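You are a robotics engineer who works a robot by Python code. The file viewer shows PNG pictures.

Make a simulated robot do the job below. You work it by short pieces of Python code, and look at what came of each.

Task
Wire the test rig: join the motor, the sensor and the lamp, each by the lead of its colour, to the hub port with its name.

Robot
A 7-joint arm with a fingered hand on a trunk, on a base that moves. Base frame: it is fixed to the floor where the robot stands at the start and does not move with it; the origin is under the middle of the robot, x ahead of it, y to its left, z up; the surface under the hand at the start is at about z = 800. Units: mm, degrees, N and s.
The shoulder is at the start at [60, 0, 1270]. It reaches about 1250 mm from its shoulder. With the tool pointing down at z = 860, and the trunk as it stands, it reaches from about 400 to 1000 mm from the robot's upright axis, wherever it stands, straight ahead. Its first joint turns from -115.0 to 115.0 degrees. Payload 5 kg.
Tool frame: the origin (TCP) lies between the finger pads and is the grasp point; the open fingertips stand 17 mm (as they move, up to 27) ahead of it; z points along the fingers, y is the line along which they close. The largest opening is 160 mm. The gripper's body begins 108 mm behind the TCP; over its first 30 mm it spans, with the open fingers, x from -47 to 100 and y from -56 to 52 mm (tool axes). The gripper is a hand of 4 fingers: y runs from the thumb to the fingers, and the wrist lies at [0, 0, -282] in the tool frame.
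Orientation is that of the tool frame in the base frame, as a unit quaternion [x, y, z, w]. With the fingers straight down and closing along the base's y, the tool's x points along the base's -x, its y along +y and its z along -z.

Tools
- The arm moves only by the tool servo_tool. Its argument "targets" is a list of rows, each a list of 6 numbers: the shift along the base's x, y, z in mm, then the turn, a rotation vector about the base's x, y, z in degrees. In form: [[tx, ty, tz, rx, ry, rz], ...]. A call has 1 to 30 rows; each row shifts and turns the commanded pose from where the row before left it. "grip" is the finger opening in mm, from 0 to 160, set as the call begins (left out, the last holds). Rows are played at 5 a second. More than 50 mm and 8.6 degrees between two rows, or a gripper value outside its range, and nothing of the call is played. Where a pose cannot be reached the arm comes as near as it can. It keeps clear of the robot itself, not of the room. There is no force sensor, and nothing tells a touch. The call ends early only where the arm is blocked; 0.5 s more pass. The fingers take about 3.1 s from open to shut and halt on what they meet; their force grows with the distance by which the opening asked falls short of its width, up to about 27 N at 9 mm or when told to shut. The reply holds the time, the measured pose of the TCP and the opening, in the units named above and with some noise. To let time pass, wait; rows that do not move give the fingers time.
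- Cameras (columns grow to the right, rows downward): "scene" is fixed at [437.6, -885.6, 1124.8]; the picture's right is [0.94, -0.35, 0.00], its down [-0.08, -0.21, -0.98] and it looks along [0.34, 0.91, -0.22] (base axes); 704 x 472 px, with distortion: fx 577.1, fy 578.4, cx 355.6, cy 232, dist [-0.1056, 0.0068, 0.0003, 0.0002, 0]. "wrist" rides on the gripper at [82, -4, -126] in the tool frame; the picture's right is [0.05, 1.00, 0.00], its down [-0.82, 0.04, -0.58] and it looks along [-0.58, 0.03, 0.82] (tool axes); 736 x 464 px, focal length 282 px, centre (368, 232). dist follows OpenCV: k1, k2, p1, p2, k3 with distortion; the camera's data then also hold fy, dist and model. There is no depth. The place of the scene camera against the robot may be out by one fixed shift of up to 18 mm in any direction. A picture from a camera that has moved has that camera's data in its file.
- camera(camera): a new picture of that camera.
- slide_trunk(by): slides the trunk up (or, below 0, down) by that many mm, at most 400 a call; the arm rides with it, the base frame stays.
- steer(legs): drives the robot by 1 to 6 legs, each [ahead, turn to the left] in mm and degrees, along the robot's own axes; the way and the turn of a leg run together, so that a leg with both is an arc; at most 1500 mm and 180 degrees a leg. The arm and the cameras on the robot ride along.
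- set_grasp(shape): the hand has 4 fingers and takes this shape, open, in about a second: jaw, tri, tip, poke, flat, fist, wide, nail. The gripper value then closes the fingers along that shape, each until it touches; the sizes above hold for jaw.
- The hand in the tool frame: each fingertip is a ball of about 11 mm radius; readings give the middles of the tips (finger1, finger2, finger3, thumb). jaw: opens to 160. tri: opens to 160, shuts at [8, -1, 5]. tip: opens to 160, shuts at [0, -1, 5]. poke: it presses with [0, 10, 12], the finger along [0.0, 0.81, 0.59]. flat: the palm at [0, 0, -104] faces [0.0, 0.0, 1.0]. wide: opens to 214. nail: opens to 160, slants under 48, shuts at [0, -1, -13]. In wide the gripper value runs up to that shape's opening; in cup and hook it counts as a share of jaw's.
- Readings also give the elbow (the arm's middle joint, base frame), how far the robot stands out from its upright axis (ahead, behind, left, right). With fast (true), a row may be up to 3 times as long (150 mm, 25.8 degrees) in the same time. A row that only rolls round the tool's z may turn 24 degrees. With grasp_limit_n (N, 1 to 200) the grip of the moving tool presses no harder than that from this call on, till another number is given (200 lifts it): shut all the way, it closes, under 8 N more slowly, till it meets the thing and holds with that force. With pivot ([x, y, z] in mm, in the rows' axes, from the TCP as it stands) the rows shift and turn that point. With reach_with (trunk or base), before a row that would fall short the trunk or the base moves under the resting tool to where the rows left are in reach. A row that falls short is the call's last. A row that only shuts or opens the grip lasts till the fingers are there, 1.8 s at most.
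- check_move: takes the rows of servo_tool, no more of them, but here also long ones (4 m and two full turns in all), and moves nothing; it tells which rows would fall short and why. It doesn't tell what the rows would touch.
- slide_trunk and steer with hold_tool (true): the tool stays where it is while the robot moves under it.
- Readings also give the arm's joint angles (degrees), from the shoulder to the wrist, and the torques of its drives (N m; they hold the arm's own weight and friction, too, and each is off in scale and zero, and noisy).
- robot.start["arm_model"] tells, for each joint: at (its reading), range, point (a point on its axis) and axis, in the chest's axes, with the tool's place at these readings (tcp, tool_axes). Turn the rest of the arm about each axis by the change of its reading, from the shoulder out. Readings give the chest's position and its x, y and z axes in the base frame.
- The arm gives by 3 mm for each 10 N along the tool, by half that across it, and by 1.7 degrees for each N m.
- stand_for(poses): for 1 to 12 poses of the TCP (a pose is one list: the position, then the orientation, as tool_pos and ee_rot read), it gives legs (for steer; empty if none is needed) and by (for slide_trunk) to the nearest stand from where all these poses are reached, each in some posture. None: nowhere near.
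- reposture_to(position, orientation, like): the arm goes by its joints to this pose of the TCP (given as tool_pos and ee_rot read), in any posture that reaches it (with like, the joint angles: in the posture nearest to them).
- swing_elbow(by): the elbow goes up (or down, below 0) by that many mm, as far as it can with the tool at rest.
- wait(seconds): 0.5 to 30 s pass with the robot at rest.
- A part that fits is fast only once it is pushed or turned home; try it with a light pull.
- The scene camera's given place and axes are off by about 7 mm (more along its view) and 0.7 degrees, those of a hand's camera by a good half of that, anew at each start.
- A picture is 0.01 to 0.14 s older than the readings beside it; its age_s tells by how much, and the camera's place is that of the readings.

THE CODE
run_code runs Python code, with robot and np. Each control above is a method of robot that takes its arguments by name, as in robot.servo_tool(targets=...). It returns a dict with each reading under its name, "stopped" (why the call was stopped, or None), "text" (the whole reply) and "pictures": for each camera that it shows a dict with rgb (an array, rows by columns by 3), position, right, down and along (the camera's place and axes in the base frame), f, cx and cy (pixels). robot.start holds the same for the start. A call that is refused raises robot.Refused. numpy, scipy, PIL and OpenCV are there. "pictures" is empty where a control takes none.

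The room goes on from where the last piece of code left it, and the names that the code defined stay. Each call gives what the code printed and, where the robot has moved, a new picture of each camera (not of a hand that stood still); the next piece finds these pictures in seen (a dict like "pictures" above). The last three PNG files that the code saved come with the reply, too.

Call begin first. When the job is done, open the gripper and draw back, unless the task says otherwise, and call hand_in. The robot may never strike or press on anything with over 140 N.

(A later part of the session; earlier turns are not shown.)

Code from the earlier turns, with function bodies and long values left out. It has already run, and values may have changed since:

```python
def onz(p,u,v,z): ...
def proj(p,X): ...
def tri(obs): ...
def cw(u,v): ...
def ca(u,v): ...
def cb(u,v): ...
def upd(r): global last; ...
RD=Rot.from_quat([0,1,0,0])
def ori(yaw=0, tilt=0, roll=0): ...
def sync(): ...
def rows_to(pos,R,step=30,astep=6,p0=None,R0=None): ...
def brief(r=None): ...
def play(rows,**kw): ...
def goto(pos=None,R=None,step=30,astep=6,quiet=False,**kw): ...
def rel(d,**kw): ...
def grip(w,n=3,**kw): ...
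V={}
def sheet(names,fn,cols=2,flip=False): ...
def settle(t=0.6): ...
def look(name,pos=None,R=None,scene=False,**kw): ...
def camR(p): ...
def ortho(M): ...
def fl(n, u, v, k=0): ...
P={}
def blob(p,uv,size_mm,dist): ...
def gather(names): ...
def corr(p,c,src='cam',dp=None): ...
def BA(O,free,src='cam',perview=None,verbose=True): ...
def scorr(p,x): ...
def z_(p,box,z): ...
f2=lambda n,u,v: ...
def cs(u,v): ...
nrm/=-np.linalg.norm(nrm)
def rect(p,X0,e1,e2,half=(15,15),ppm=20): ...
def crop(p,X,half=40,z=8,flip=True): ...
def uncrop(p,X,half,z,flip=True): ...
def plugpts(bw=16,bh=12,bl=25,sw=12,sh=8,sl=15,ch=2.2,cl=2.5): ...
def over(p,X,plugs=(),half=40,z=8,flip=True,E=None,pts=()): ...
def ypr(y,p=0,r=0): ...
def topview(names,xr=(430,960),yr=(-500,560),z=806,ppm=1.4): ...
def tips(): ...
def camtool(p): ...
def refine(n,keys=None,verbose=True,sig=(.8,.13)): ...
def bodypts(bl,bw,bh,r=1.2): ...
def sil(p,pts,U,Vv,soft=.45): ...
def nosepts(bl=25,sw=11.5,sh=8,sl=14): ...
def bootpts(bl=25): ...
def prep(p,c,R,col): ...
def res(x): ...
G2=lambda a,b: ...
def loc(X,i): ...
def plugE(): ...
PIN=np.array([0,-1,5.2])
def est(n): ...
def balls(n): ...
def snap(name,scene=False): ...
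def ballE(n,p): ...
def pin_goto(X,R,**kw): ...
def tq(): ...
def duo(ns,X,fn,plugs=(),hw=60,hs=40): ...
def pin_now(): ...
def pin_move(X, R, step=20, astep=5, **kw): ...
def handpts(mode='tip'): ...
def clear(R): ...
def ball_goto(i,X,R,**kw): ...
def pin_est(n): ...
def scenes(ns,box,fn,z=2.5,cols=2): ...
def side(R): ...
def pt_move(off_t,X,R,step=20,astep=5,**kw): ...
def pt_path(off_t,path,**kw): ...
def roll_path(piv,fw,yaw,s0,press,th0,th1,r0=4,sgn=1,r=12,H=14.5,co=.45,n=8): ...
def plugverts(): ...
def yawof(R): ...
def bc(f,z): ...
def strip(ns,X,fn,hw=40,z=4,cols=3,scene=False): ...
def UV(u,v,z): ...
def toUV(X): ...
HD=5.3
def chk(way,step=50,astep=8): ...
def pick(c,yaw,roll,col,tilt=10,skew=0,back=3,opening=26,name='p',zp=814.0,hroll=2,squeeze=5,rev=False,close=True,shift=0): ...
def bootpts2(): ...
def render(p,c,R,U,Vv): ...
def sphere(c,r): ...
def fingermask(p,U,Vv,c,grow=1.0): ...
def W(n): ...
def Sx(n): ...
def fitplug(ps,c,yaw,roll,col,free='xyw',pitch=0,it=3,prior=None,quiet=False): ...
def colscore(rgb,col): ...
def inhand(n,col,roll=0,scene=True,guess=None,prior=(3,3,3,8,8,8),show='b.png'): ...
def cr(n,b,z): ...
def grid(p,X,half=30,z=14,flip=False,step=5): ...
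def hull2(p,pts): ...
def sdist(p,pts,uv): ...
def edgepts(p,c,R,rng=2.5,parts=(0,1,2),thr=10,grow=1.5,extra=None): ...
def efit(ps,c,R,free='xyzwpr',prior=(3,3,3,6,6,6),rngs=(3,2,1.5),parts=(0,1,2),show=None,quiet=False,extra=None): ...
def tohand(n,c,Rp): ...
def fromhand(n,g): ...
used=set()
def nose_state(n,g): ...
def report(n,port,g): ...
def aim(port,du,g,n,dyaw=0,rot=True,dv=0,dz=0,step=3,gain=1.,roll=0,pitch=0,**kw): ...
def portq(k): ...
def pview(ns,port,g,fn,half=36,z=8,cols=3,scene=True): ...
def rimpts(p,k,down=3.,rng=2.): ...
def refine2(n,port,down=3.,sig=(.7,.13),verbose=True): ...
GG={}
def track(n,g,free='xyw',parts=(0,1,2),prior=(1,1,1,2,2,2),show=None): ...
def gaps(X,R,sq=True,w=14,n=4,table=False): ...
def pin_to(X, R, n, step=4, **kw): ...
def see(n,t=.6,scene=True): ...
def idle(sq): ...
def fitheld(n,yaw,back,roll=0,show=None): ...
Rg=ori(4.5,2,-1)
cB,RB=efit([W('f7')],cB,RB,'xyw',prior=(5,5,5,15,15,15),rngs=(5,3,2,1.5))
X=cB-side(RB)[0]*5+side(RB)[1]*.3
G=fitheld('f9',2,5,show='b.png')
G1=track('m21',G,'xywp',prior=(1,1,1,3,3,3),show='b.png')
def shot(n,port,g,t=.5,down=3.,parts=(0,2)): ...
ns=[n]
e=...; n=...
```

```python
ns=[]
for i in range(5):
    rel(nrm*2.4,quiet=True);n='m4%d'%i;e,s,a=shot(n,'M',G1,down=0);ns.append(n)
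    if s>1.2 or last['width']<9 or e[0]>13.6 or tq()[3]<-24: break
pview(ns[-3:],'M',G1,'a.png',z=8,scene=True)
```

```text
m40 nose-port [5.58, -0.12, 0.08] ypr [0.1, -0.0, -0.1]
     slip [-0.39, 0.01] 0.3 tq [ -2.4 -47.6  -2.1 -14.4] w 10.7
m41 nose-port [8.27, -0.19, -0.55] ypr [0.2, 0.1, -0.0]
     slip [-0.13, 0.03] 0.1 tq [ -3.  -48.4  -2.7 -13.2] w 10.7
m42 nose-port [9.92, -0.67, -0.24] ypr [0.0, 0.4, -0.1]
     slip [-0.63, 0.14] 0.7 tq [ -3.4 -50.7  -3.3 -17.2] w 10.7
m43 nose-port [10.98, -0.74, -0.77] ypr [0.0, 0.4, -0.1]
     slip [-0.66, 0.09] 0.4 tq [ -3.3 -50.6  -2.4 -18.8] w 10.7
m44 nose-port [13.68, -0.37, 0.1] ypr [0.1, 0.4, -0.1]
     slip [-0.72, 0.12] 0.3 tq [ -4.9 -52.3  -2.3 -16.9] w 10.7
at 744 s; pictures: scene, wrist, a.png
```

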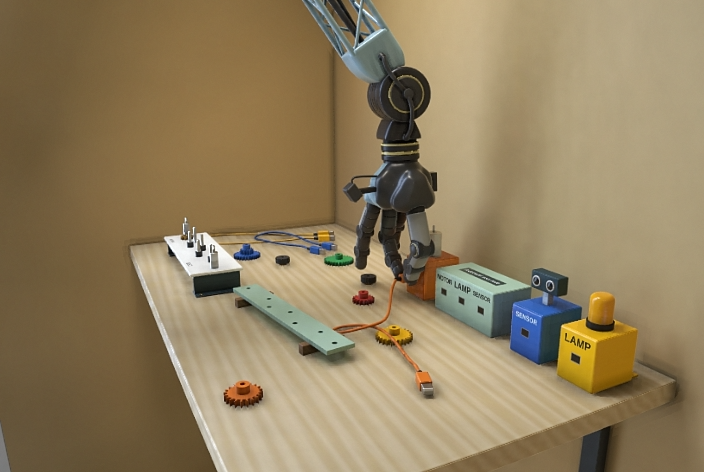

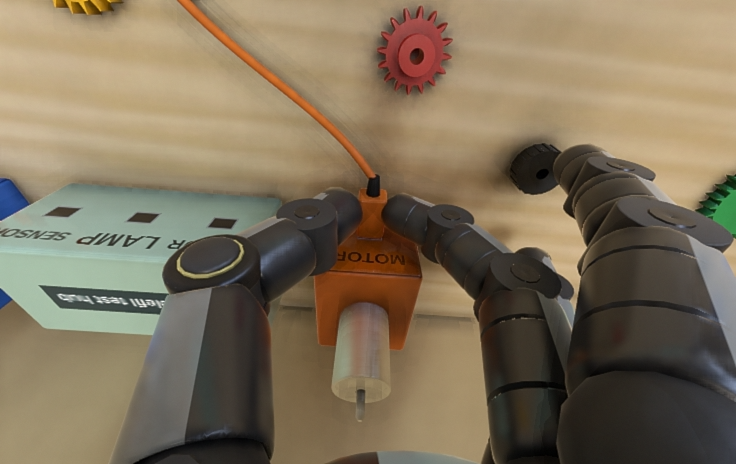

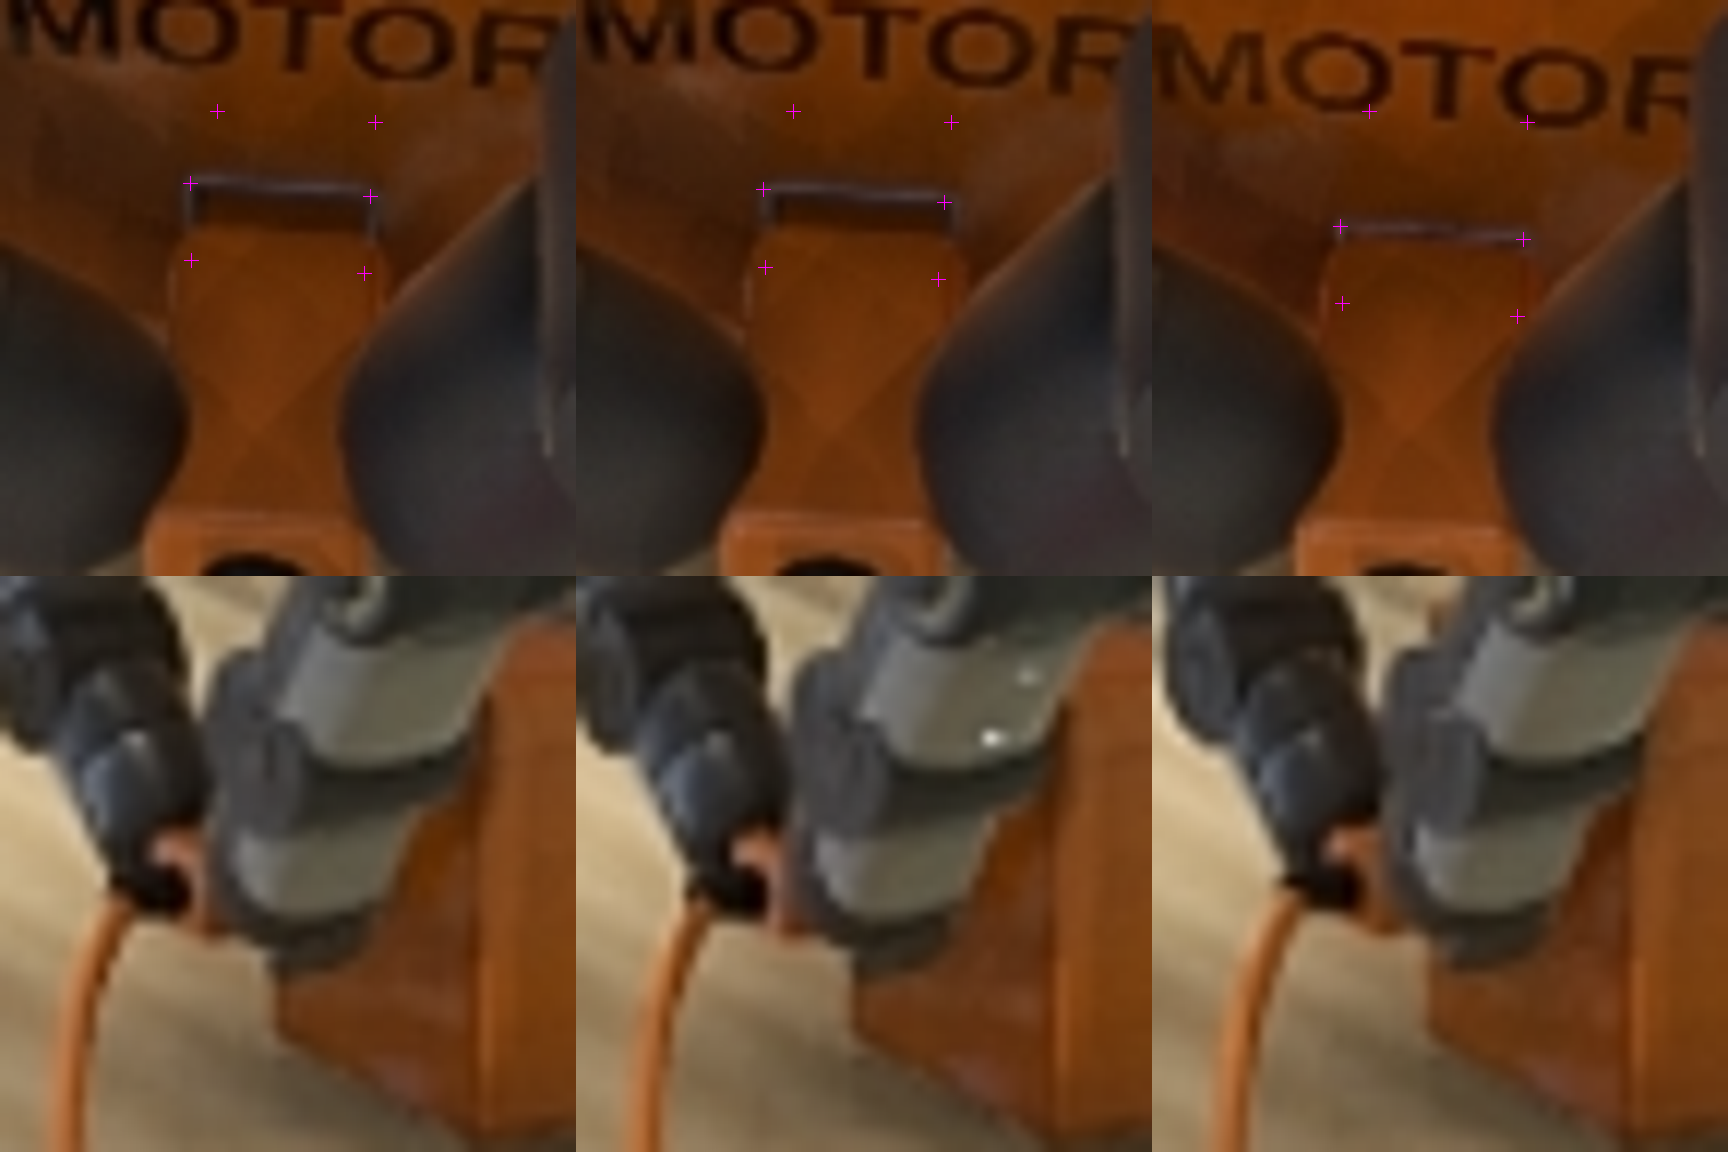

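```python
def shot2(n,port,g,t=.5):
    settle(t);snap(n,True);refine(n,keys=[k for k in P if k not in used and k!=port],verbose=False);g2=track(n,g,'xyw',(0,2));report(n,port,g2)
    d=g[1].inv().apply(g2[0]-g[0]);a=(g[1].inv()*g2[1]).as_euler('ZYX',degrees=True)[0]
    print('     slip',np.round(d[:2],2).tolist(),round(a,1),'tq',tq()[:4],'w',last['width']);return g2
ns=['m44'];g=GG['m44']
for i in range(2):
    rel(nrm*1.6,quiet=True);n='m5%d'%i;g=shot2(n,'M',g);ns.append(n)
    if tq()[3]<-23: break
pview(ns,'M',G1,'a.png',z=8,scene=True)
```

```text
m50 nose-port [13.2, 0.23, 0.23] ypr [0.8, 0.4, -0.0]
     slip [-0.57, 0.03] 0.4 tq [ -4.  -49.8  -1.2 -17.3] w 10.7
m51 nose-port [13.88, 0.31, -0.02] ypr [0.4, 0.4, 0.0]
     slip [0.04, -0.07] -0.3 tq [ -3.9 -50.3  -2.3 -17.6] w 10.8
at 746 s; pictures: scene, wrist, a.png
```

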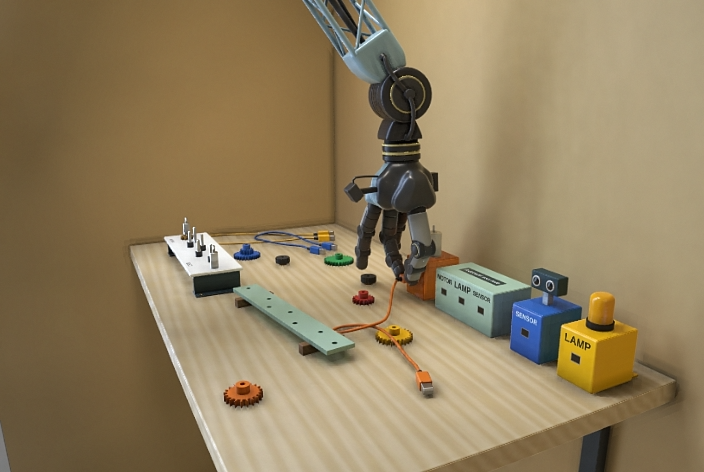

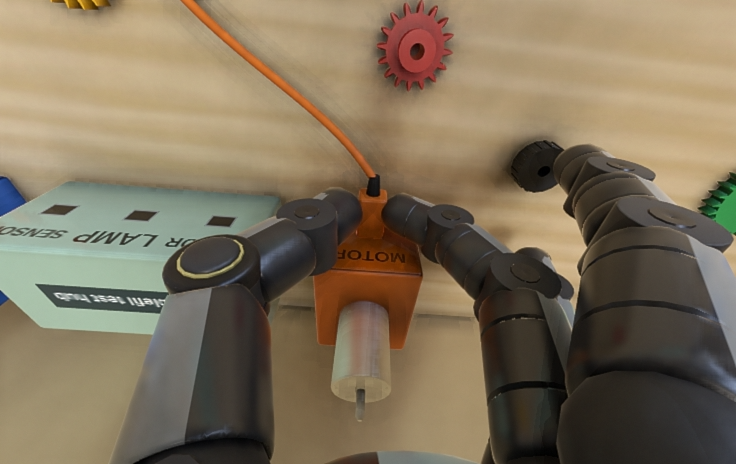

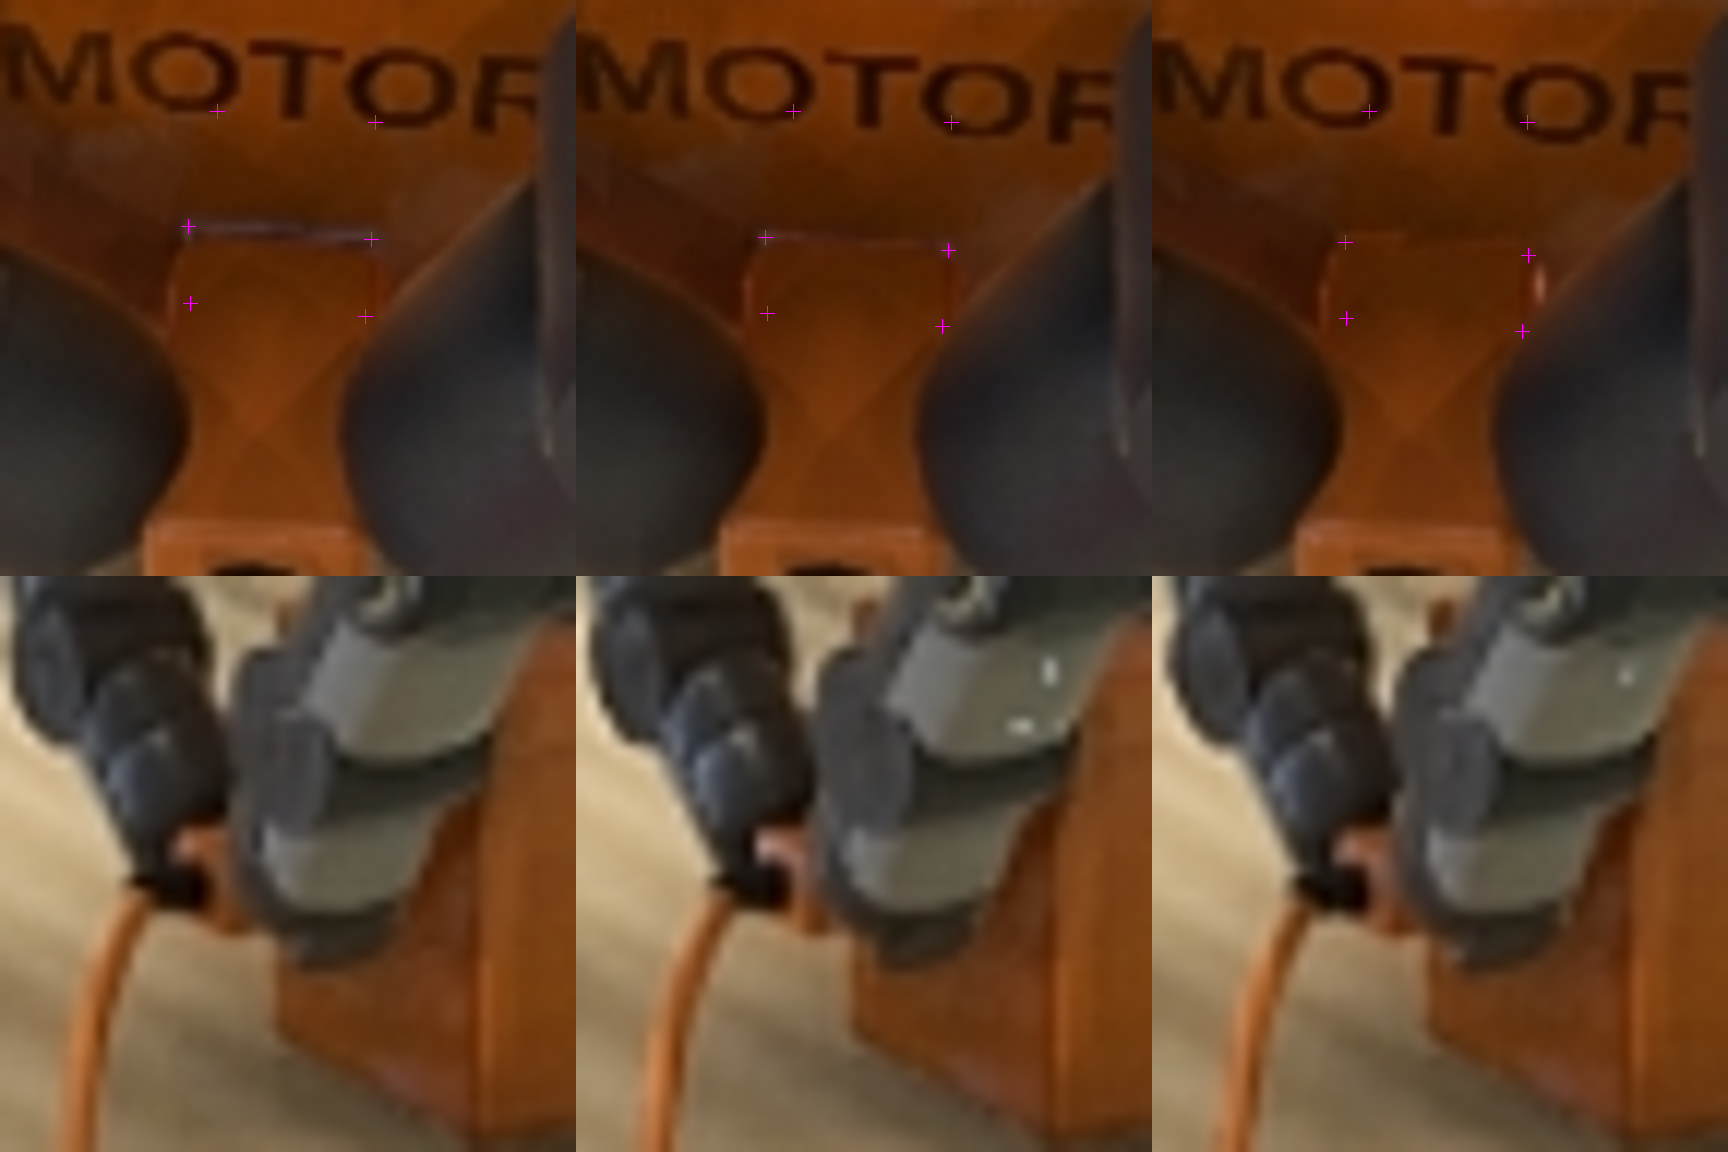

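```python
ns=['m51']
for i in range(2):
    rel(nrm*1.8,quiet=True);n='m6%d'%i;g=shot2(n,'M',g);ns.append(n)
    if tq()[3]<-22: break
pview(ns,'M',G1,'a.png',z=8,scene=False)
```

```text
m60 nose-port [13.95, 0.29, -0.04] ypr [0.4, 0.5, 0.0]
     slip [-0.22, -0.06] -0.0 tq [ -5.  -52.   -1.1 -19.8] w 10.8
m61 nose-port [14.27, 0.21, -0.22] ypr [0.3, 0.5, -0.0]
     slip [-1.42, 0.06] -0.1 tq [ -4.2 -52.9  -1.3 -20. ] w 11.1
at 748 s; pictures: scene, wrist, a.png
```

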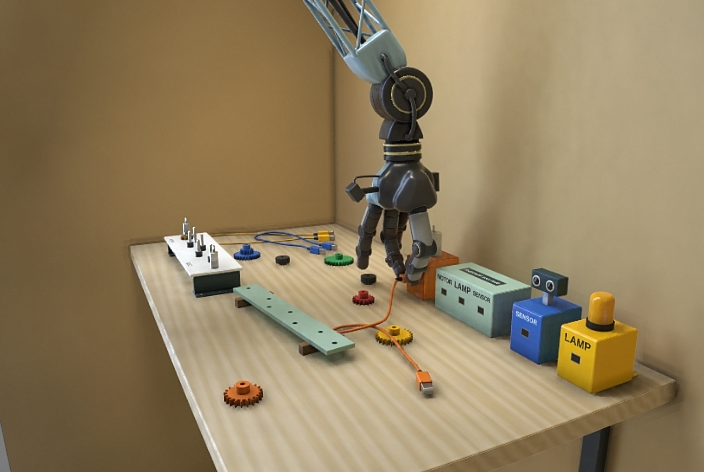

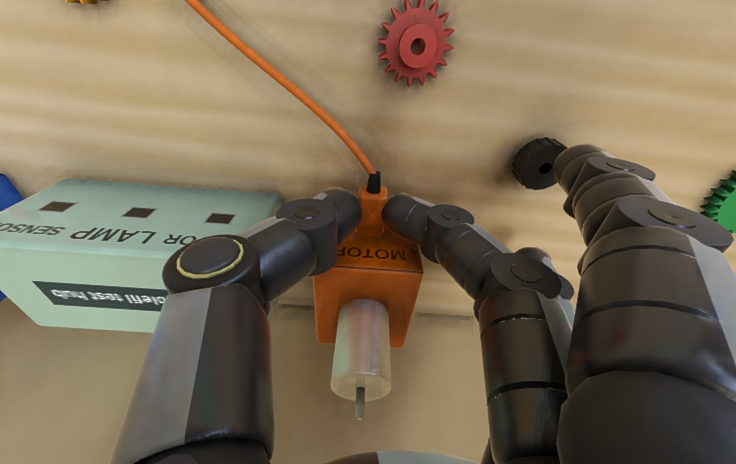

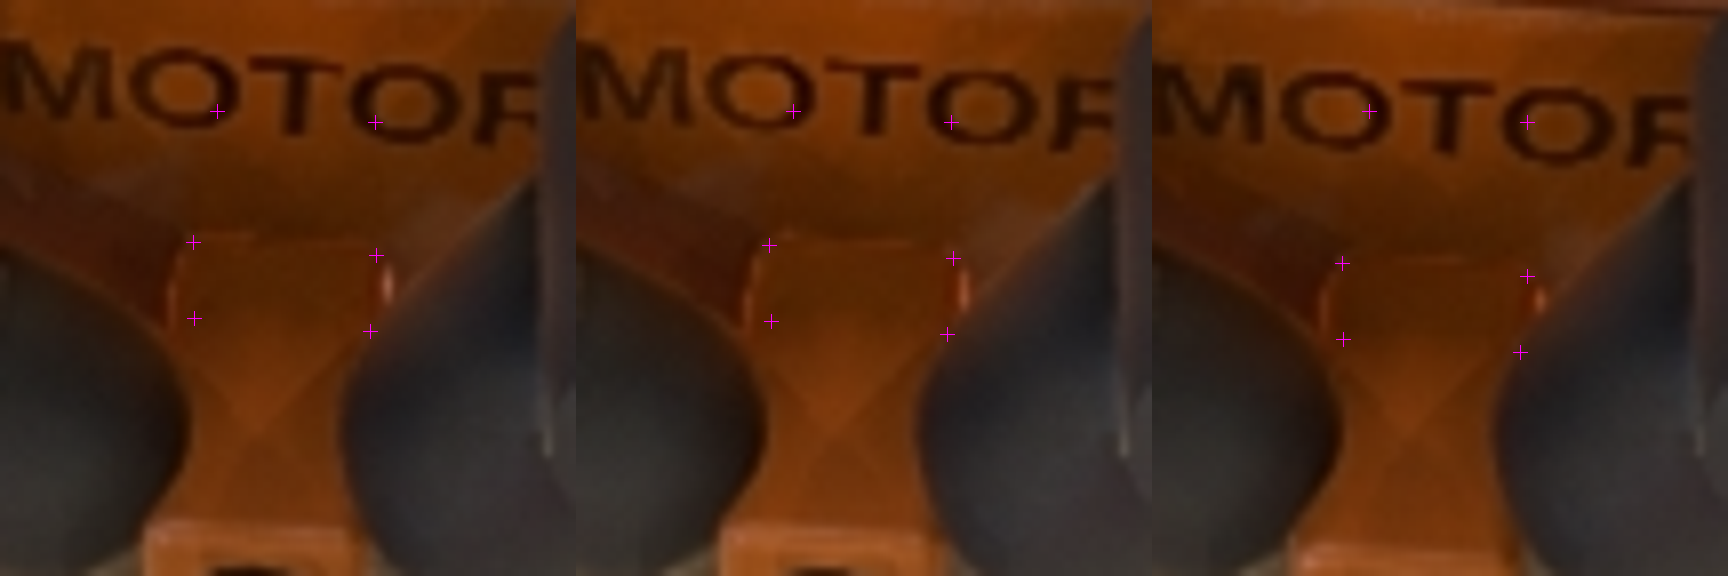

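```python
print(toUV(pin_now())-toUV(pin_est('m61')),toUV(V['m24']['tp']))
rel(-nrm*6.5,step=2.2,quiet=True);g=shot2('m62','M',g)
rel(-nrm*2.5,step=1.3,quiet=True);g=shot2('m63','M',g)
rel(nrm*2.0,quiet=True);grip(26,5);g=shot2('m64','M',g)
pin_move(pin_now()+[0,0,25]-nrm*10,None,step=6);used.add('M');see('m65')
c,R=efit([W('m65')],P['M']-nrm*12.5,ypr(HD),'xyw',parts=(0,2),show='b.png')
pview(['m62','m63','m64'],'M',G1,'a.png',z=8,scene=False)
```

```text
[ 9.5  0.7 -0.7] [ 796.4 -155.5  845.8]
m62 nose-port [14.1, -0.07, -0.1] ypr [0.2, 0.3, -0.0]
     slip [0.35, -0.1] -0.1 tq [ -2.4 -47.4  -2.6 -13.2] w 11.1
m63 nose-port [14.18, -0.03, -0.36] ypr [0.2, 0.0, -0.1]
     slip [0.56, -0.05] -0.0 tq [ -3.2 -47.   -3.3  -8.8] w 11.6
t 753.2 pos [825.8 -78.4 845.4] err [-3.9 -0.1 -1.4] rot err [-0.2 -0.4  0.4] w 25.9 q [   3.5   60.4   -3.2   84.5    3.7   32.4 -104.7] 
m64 nose-port [14.1, -0.09, -0.73] ypr [0.2, 0.2, -0.1]
     slip [-0.1, 0.02] 0.1 tq [ -2.3 -48.7  -3.5 -11.5] w 25.9
t 755.1 pos [816.6 -79.2 869.7] err [-3.1  0.  -2.1] rot err [-0.2 -0.4  0.4] w 25.9 q [   3.7   57.5   -3.    87.2    3.3   32.5 -104.8] 
m65 pinch [806.0, -156.8, 866.0] w 25.9 tq [ -2.7 -46.7  -3.5 -12.4]
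efit uv [819.52, -156.27, 837.11] ypr [5.8, 0.0, 0.0] n [138] med 0.25
at 756 s; pictures: scene, wrist, b.png, a.png
```

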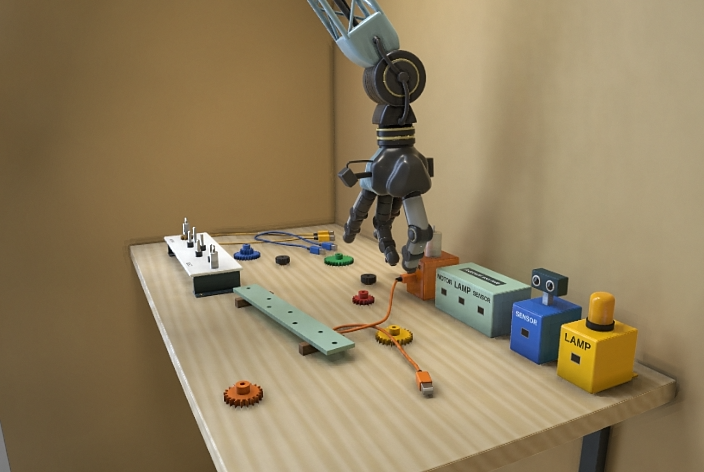

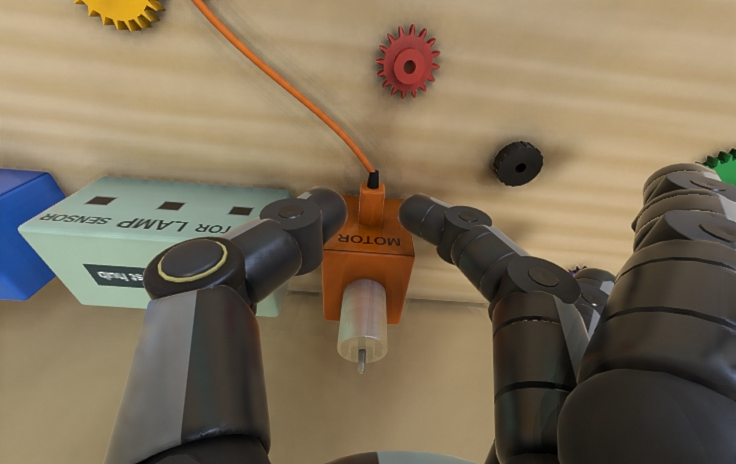

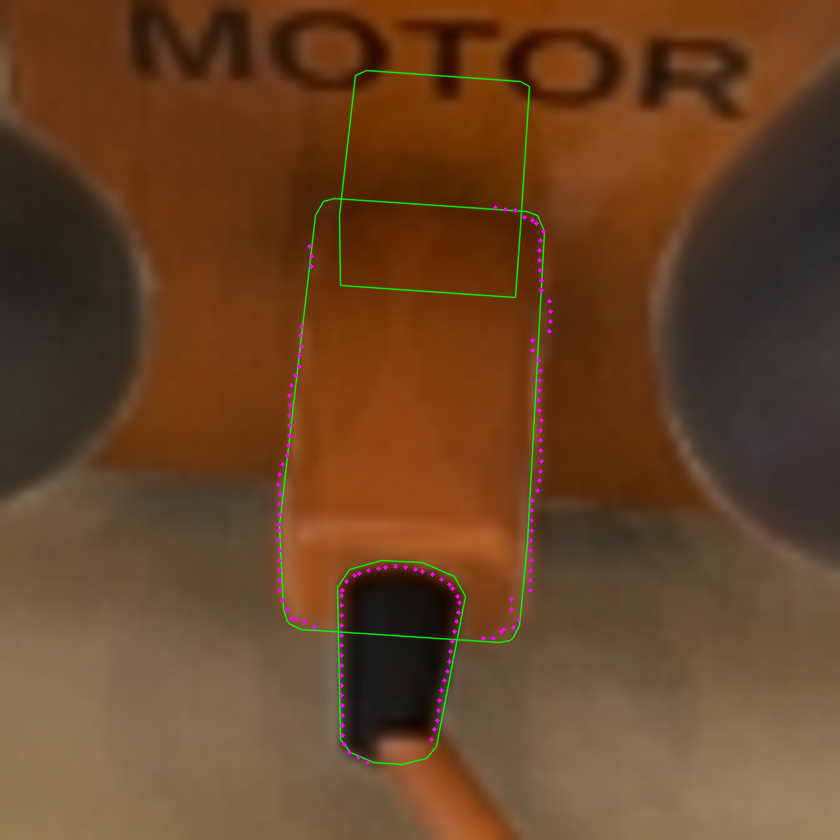

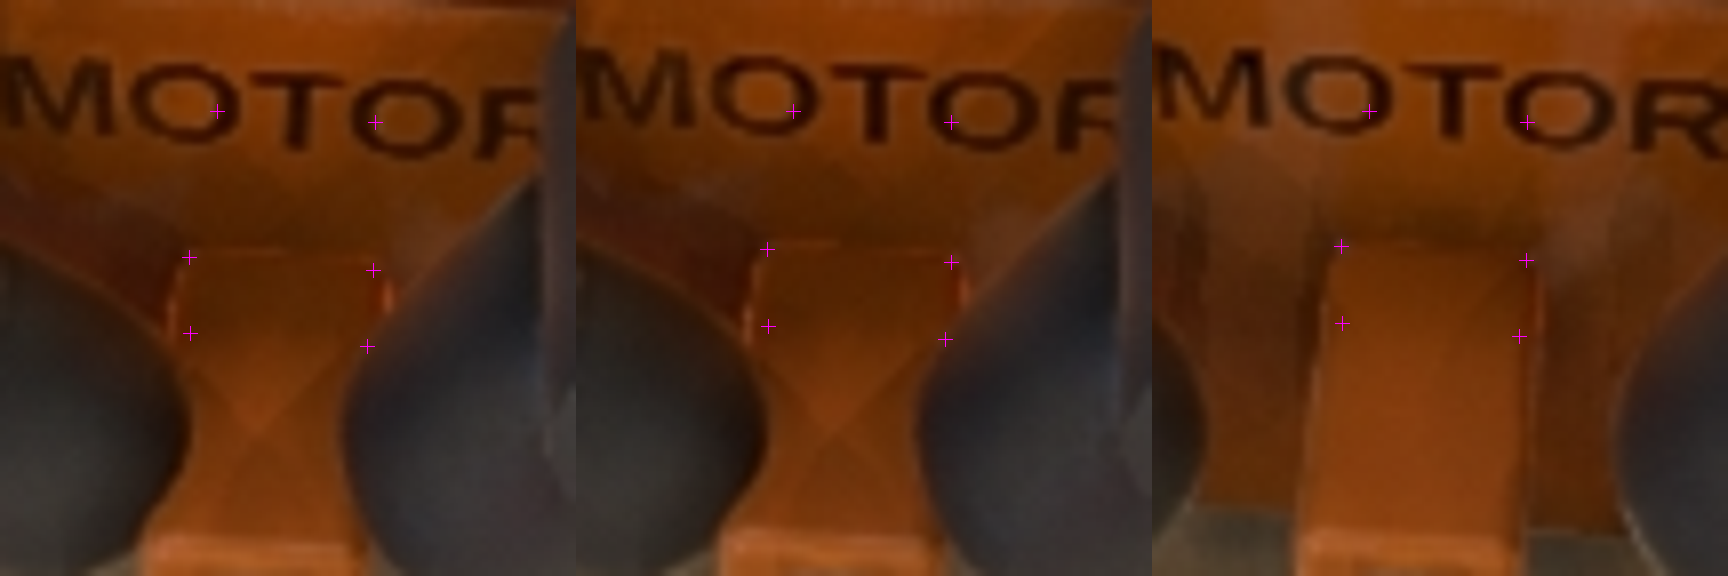

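```python
c0=onz(Sx('m65'),424,380,809.2);cA,RA=efit([Sx('m65')],c0,ypr(-105),'xyw',prior=(8,8,5,20,20,20),rngs=(6,4,3,2),show='b.png')
ya=yawof(RA);Rg=ori(ya+14,3,-1);X=cA-side(RA)[0]*6;X[2]=845
print(gaps(np.r_[X[:2],814],Rg,True))
pin_move(UV(770,-200,920),None,step=15)
print(chk([(X+[0,0,70]-Rg.apply(PIN),Rg)]))
pin_move(X+[0,0,70],Rg,step=25,astep=8,grip=28);pin_move(X,Rg,step=12);see('a10')
cA,RA=efit([W('a10')],cA,RA,'xyw',prior=(8,8,5,20,20,20),rngs=(6,4,2,1.5),show='a.png')
```

```text
efit uv [680.48, -422.24, 809.2] ypr [-106.7, 0.0, 0.0] n [73] med 0.32
[(11.1, 'iR', 'Sbox'), (16.9, 'iRd', 'Sbox'), (22.6, 'iF', 'Lbox'), (23.0, 'iF', 'Sbox')]
t 757.3 pos [ 781.3 -127.9  923.6] err [-3.6 -0.9 -1.6] rot err [-0.2 -0.4  0.4] w 25.9 q [   8.3   50.5   -2.2   93.7    2.2   32.9 -108.2] 
every row is in reach
fingertips at the last pose, as now bent (base frame): [[843.0, -327.0, 935.0], [741.0, -354.0, 918.0], [838.0, -387.0, 935.0], [691.0, -351.0, 921.0]]
None
t 760.4 pos [ 715.1 -353.2  919.7] err [-4.3 -1.6 -0.5] rot err [-0.3 -0.1  0. ] w 27.5 q [  9.3  56.4 -26.8  89.   29.3  41.1 -45.1] 
t 762.2 pos [ 716.3 -351.6  848.1] err [-3.1  0.  -2.1] rot err [-0.2 -0.   0.4] w 27.5 q [ 10.3  62.5 -25.1  87.1  32.1  37.  -46.7] 
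a10 pinch [679.5, -417.3, 843.6] w 27.5 tq [ -1.7 -45.3  -9.8  -9.3]
efit uv [677.81, -424.78, 809.2] ypr [-105.5, 0.0, 0.0] n [189] med 0.13
at 763 s; pictures: scene, wrist, b.png, a.png
```

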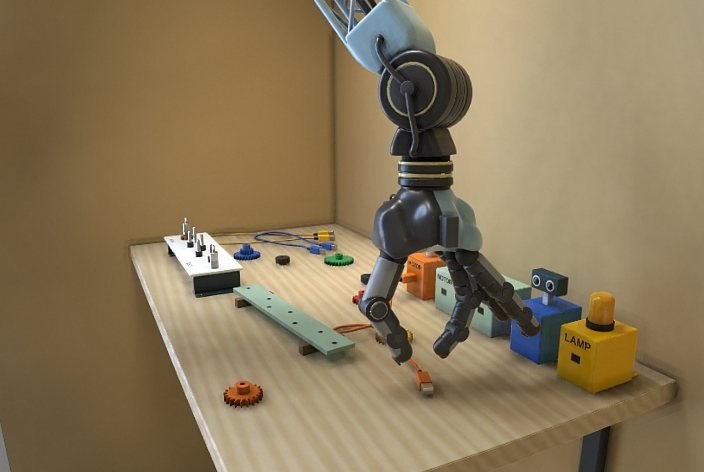

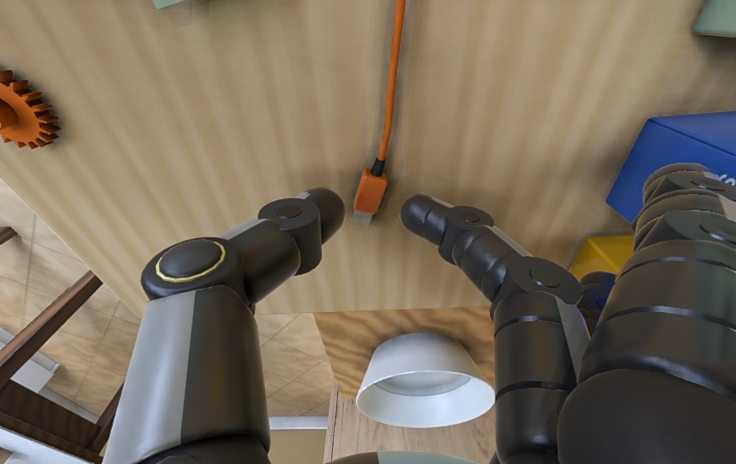

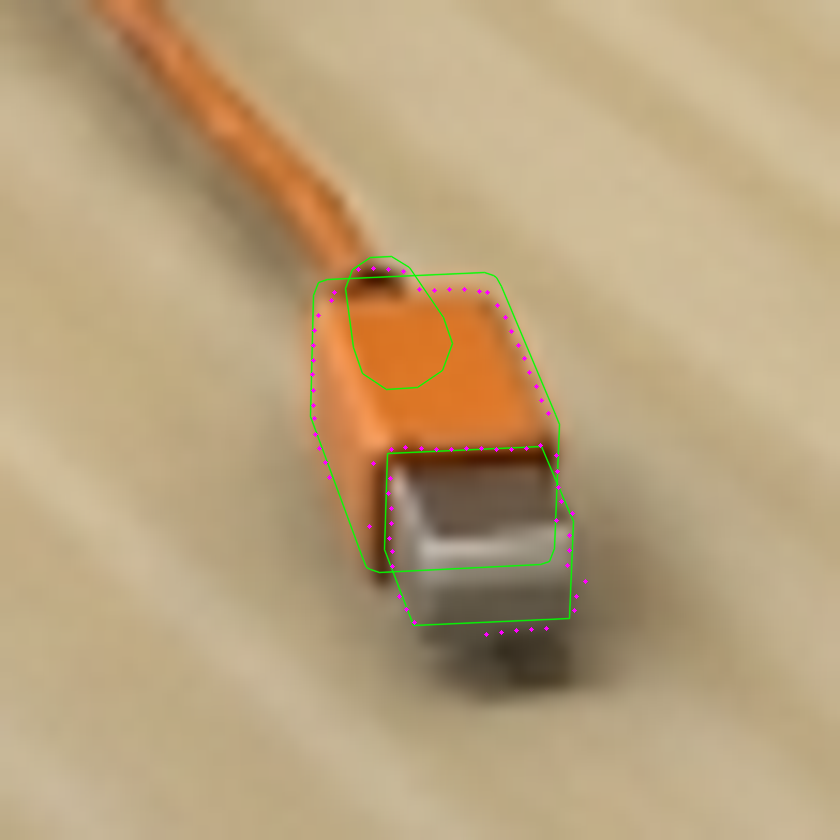

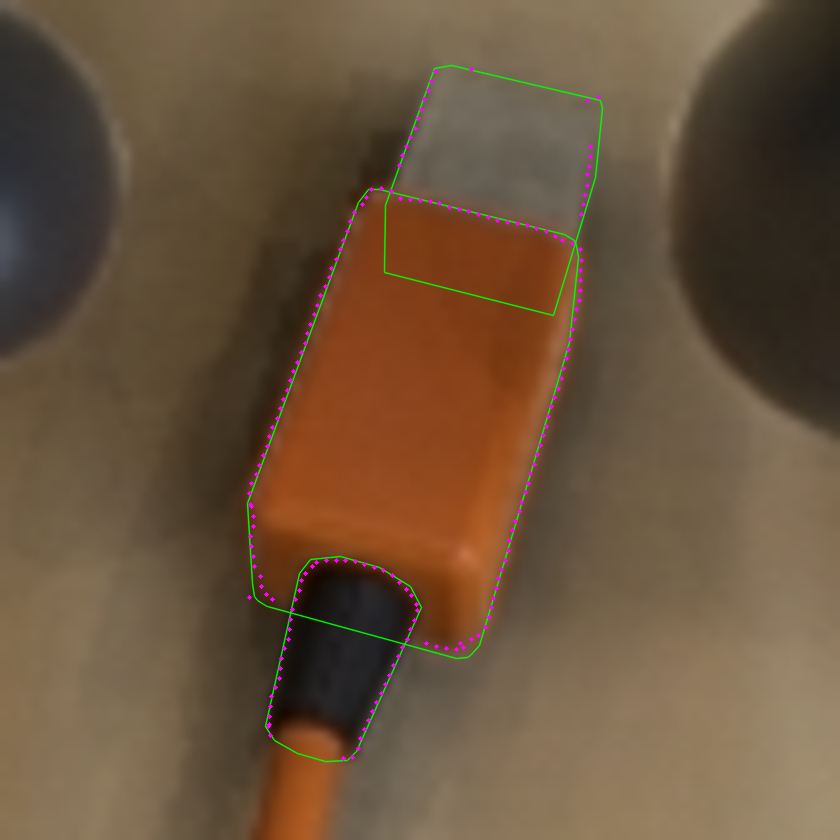

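```python
def seat(c,R,name,skew=15,back=6,shift=3,tilt=3,hroll=-1,roll=0,zc=812.3,squeeze=7,hover=None,close=True):
    Rg=ori(yawof(R)+skew,tilt,hroll)
    X=c-side(R)[0]*back+side(R)[1]*shift;X[2]=821
    print('gaps',gaps(np.r_[X[:2],814],Rg,True,n=3))
    pin_to(X,Rg,hover,step=5);see(name+'1')
    c,R=efit([W(name+'1')],c,R,'xyw',prior=(5,5,5,15,15,15),rngs=(5,3,2,1.5))
    X=c-side(R)[0]*back+side(R)[1]*shift;X[2]=zc
    pin_to(X,Rg,name+'1',step=3);see(name+'2')
    c,R=efit([W(name+'2')],c,R,'xyw',prior=(5,5,5,15,15,15),rngs=(4,3,2,1.5))
    print('pinch in plug',np.round(R.inv().apply(pin_est(name+'2')-c),1))
    if close:
        grip(squeeze,5);see(name+'3',.8);print(last['fingertips'])
        return fitheld(name+'3',yawof(R)+skew*.4,back,roll,show='b.png')
G=seat(cA,RA,'a2',hover='a10')
duo(['a22','a23'],None,'a.png')
```

```text
gaps [(11.7, 'iR', 'Sbox'), (17.6, 'iRd', 'Sbox'), (20.9, 'iF', 'Sbox')]
t 764.1 pos [ 718.9 -355.4  826. ] err [-4.  -1.2 -1.6] rot err [-0.2  0.2 -0.1] w 27.5 q [ 11.3  64.7 -24.   85.2  31.7  36.4 -47.9] 
a21 pinch [683.3, -419.6, 822.2] w 27.5 tq [ -2.4 -46.9  -9.9  -8.8]
efit uv [678.57, -424.25, 809.2] ypr [-105.6, 0.0, 0.0] n [197] med 0.13
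t 765.7 pos [ 721.5 -354.4  818.7] err [-1.6 -0.1  1. ] rot err [-0.2  0.1 -0.1] w 28.0 q [ 11.5  65.4 -23.7  84.8  31.8  36.  -47.9] 
a22 pinch [683.7, -420.9, 814.4] w 27.8 tq [ -1.4 -44.5  -9.3  -6.7]
efit uv [677.59, -424.52, 809.2] ypr [-105.4, 0.0, 0.0] n [205] med 0.14
pinch in plug [-5.6  4.5  5.2]
t 767.9 pos [ 720.2 -355.4  817.5] err [-2.9 -1.1 -0.2] rot err [-0.2  0.3 -0.2] w 12.0 q [ 11.5  65.5 -23.7  84.7  31.7  36.2 -47.8] 
a23 pinch [682.5, -420.2, 815.0] w 12.3 tq [ -2.9 -45.6  -8.8  -8.3]
[[30.0, 95.3, 4.1], [0.1, 11.4, 3.7], [-29.6, 97.3, 2.3], [0.0, -16.6, 2.8]]
efit uv [681.55, -424.88, 809.2] ypr [-94.5, 0.0, 0.0] n [115] med 0.23
pinch in plug [-4.8  0.2  5.8] skew 3.9 balls z [816.3 817.7]
at 769 s; pictures: scene, wrist, b.png, a.png
```

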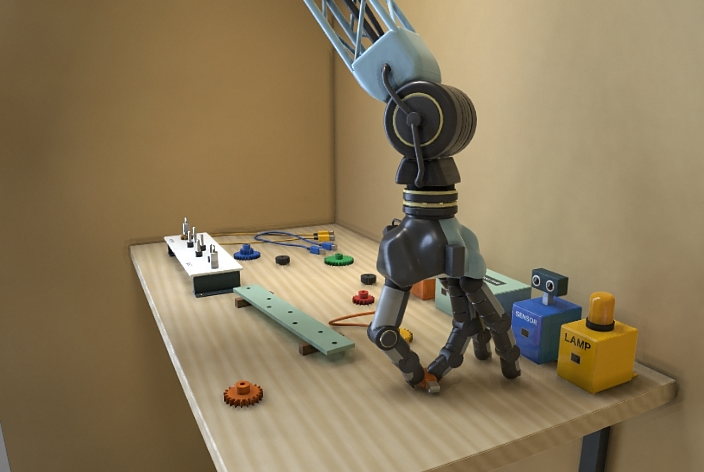

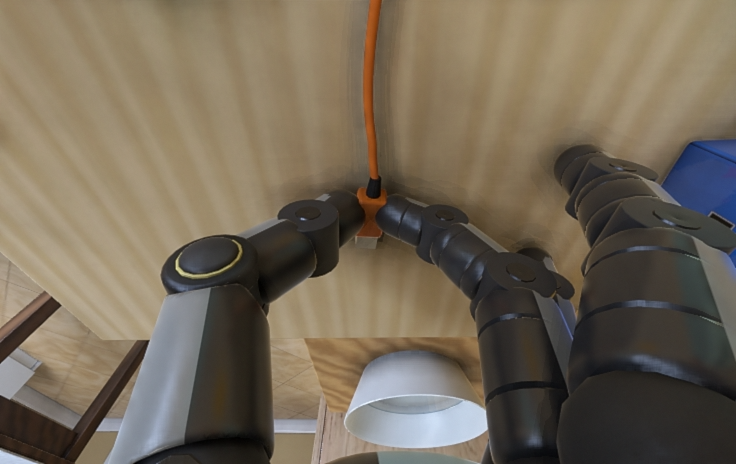

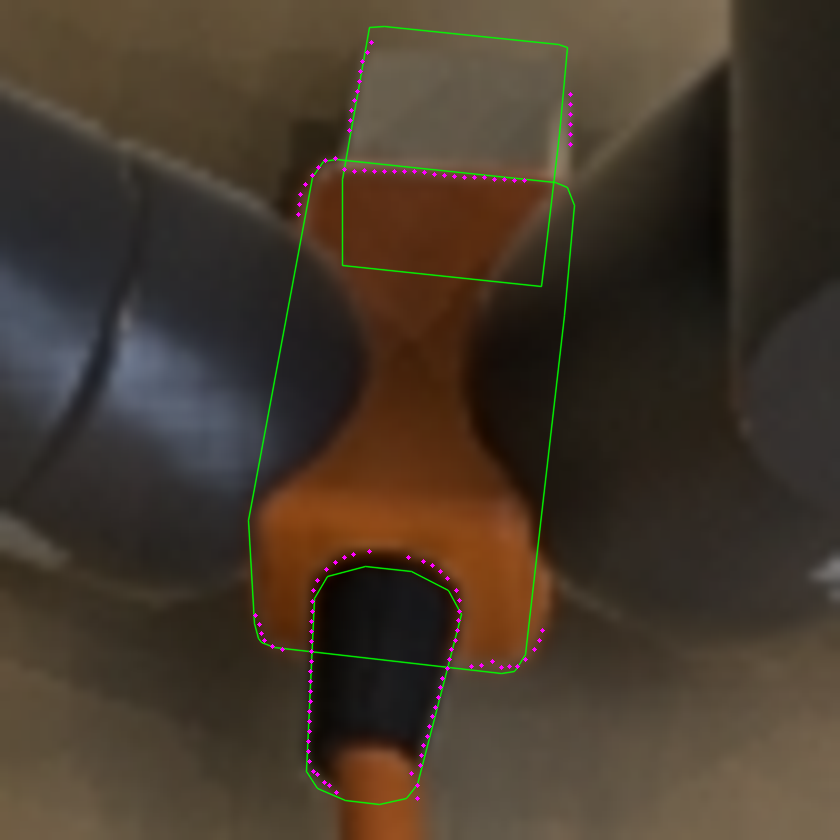

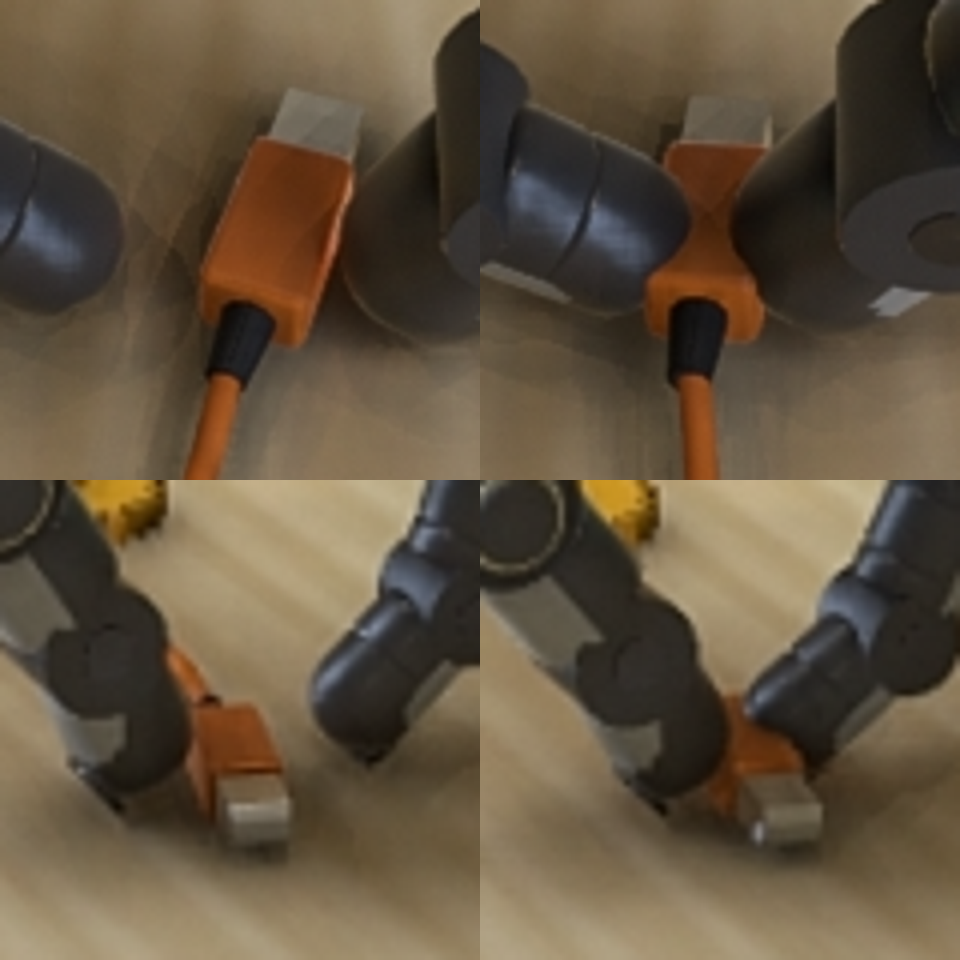

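```python
grip(26,5);rel([0,0,7],quiet=True);see('a30')
c,R=fromhand('a23',G);c[2]=809.2
cA,RA=efit([W('a30')],c,ypr(yawof(R)),'xyw',prior=(8,8,5,20,20,20),rngs=(6,4,2,1.5))
seat(cA,RA,'a3',skew=6,back=6,shift=1,tilt=2,hroll=-1,zc=812.5,hover='a30',close=False)
grip(7,5,grasp_limit_n=6);see('a33',1.5);print(last['fingertips'])
G=fitheld('a33',yawof(RA)+2,6,show='b.png')
duo(['a32','a33'],None,'a.png')
```

```text
t 771.7 pos [ 719.6 -354.5  818.6] err [-3.5 -0.2  0.9] rot err [-0.1  0.1 -0.1] w 26.4 q [ 11.5  65.4 -23.7  84.7  31.7  36.1 -47.9] 
a30 pinch [682.4, -419.9, 819.0] w 27.0 tq [ -3.2 -47.1  -9.6  -8.8]
efit uv [681.67, -423.43, 809.2] ypr [-97.6, 0.0, 0.0] n [100] med 0.41
gaps [(10.2, 'iR', 'Sbox'), (16.1, 'iRd', 'Sbox'), (20.6, 'iF', 'Sbox')]
t 773.7 pos [ 720.7 -351.6  824.7] err [-3.8  0.6 -2. ] rot err [-0.4  0.2  0.2] w 26.9 q [ 11.7  64.8 -23.6  84.8  31.8  37.1 -47.4] 
a31 pinch [684.1, -418.7, 821.1] w 26.9 tq [ -1.6 -46.7 -10.1  -9.7]
efit uv [681.28, -423.46, 809.2] ypr [-97.4, 0.0, 0.0] n [99] med 0.47
t 775.3 pos [ 722.6 -352.9  818.4] err [-1.3 -1.5  0.3] rot err [-0.4 -0.   0.2] w 27.9 q [ 11.9  65.3 -23.2  84.6  32.   36.5 -47.4] 
a32 pinch [684.8, -418.0, 814.3] w 26.8 tq [ -1.8 -43.6  -8.7  -7.5]
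efit uv [681.11, -423.11, 809.2] ypr [-98.5, 0.0, 0.0] n [108] med 0.56
pinch in plug [-5.8  2.3  5.1]
t 777.9 pos [ 720.5 -352.   817.9] err [-3.4 -0.6 -0.2] rot err [-0.3  0.3  0.2] w 14.6 q [ 11.9  65.4 -23.3  84.5  31.9  36.7 -47.3] 
a33 pinch [684.4, -418.4, 814.0] w 14.6 tq [ -2.2 -44.   -8.8 -10.1]
[[30.9, 99.1, 3.0], [0.1, 15.7, 6.6], [-30.2, 95.3, 4.1], [0.6, -17.7, 3.6]]
efit uv [683.36, -425.42, 809.2] ypr [-100.4, 0.0, 0.0] n [58] med 0.11
pinch in plug [-7.  -0.9  4.8] skew 9.1 balls z [812.2 815.9]
at 779 s; pictures: scene, wrist, b.png, a.png
```

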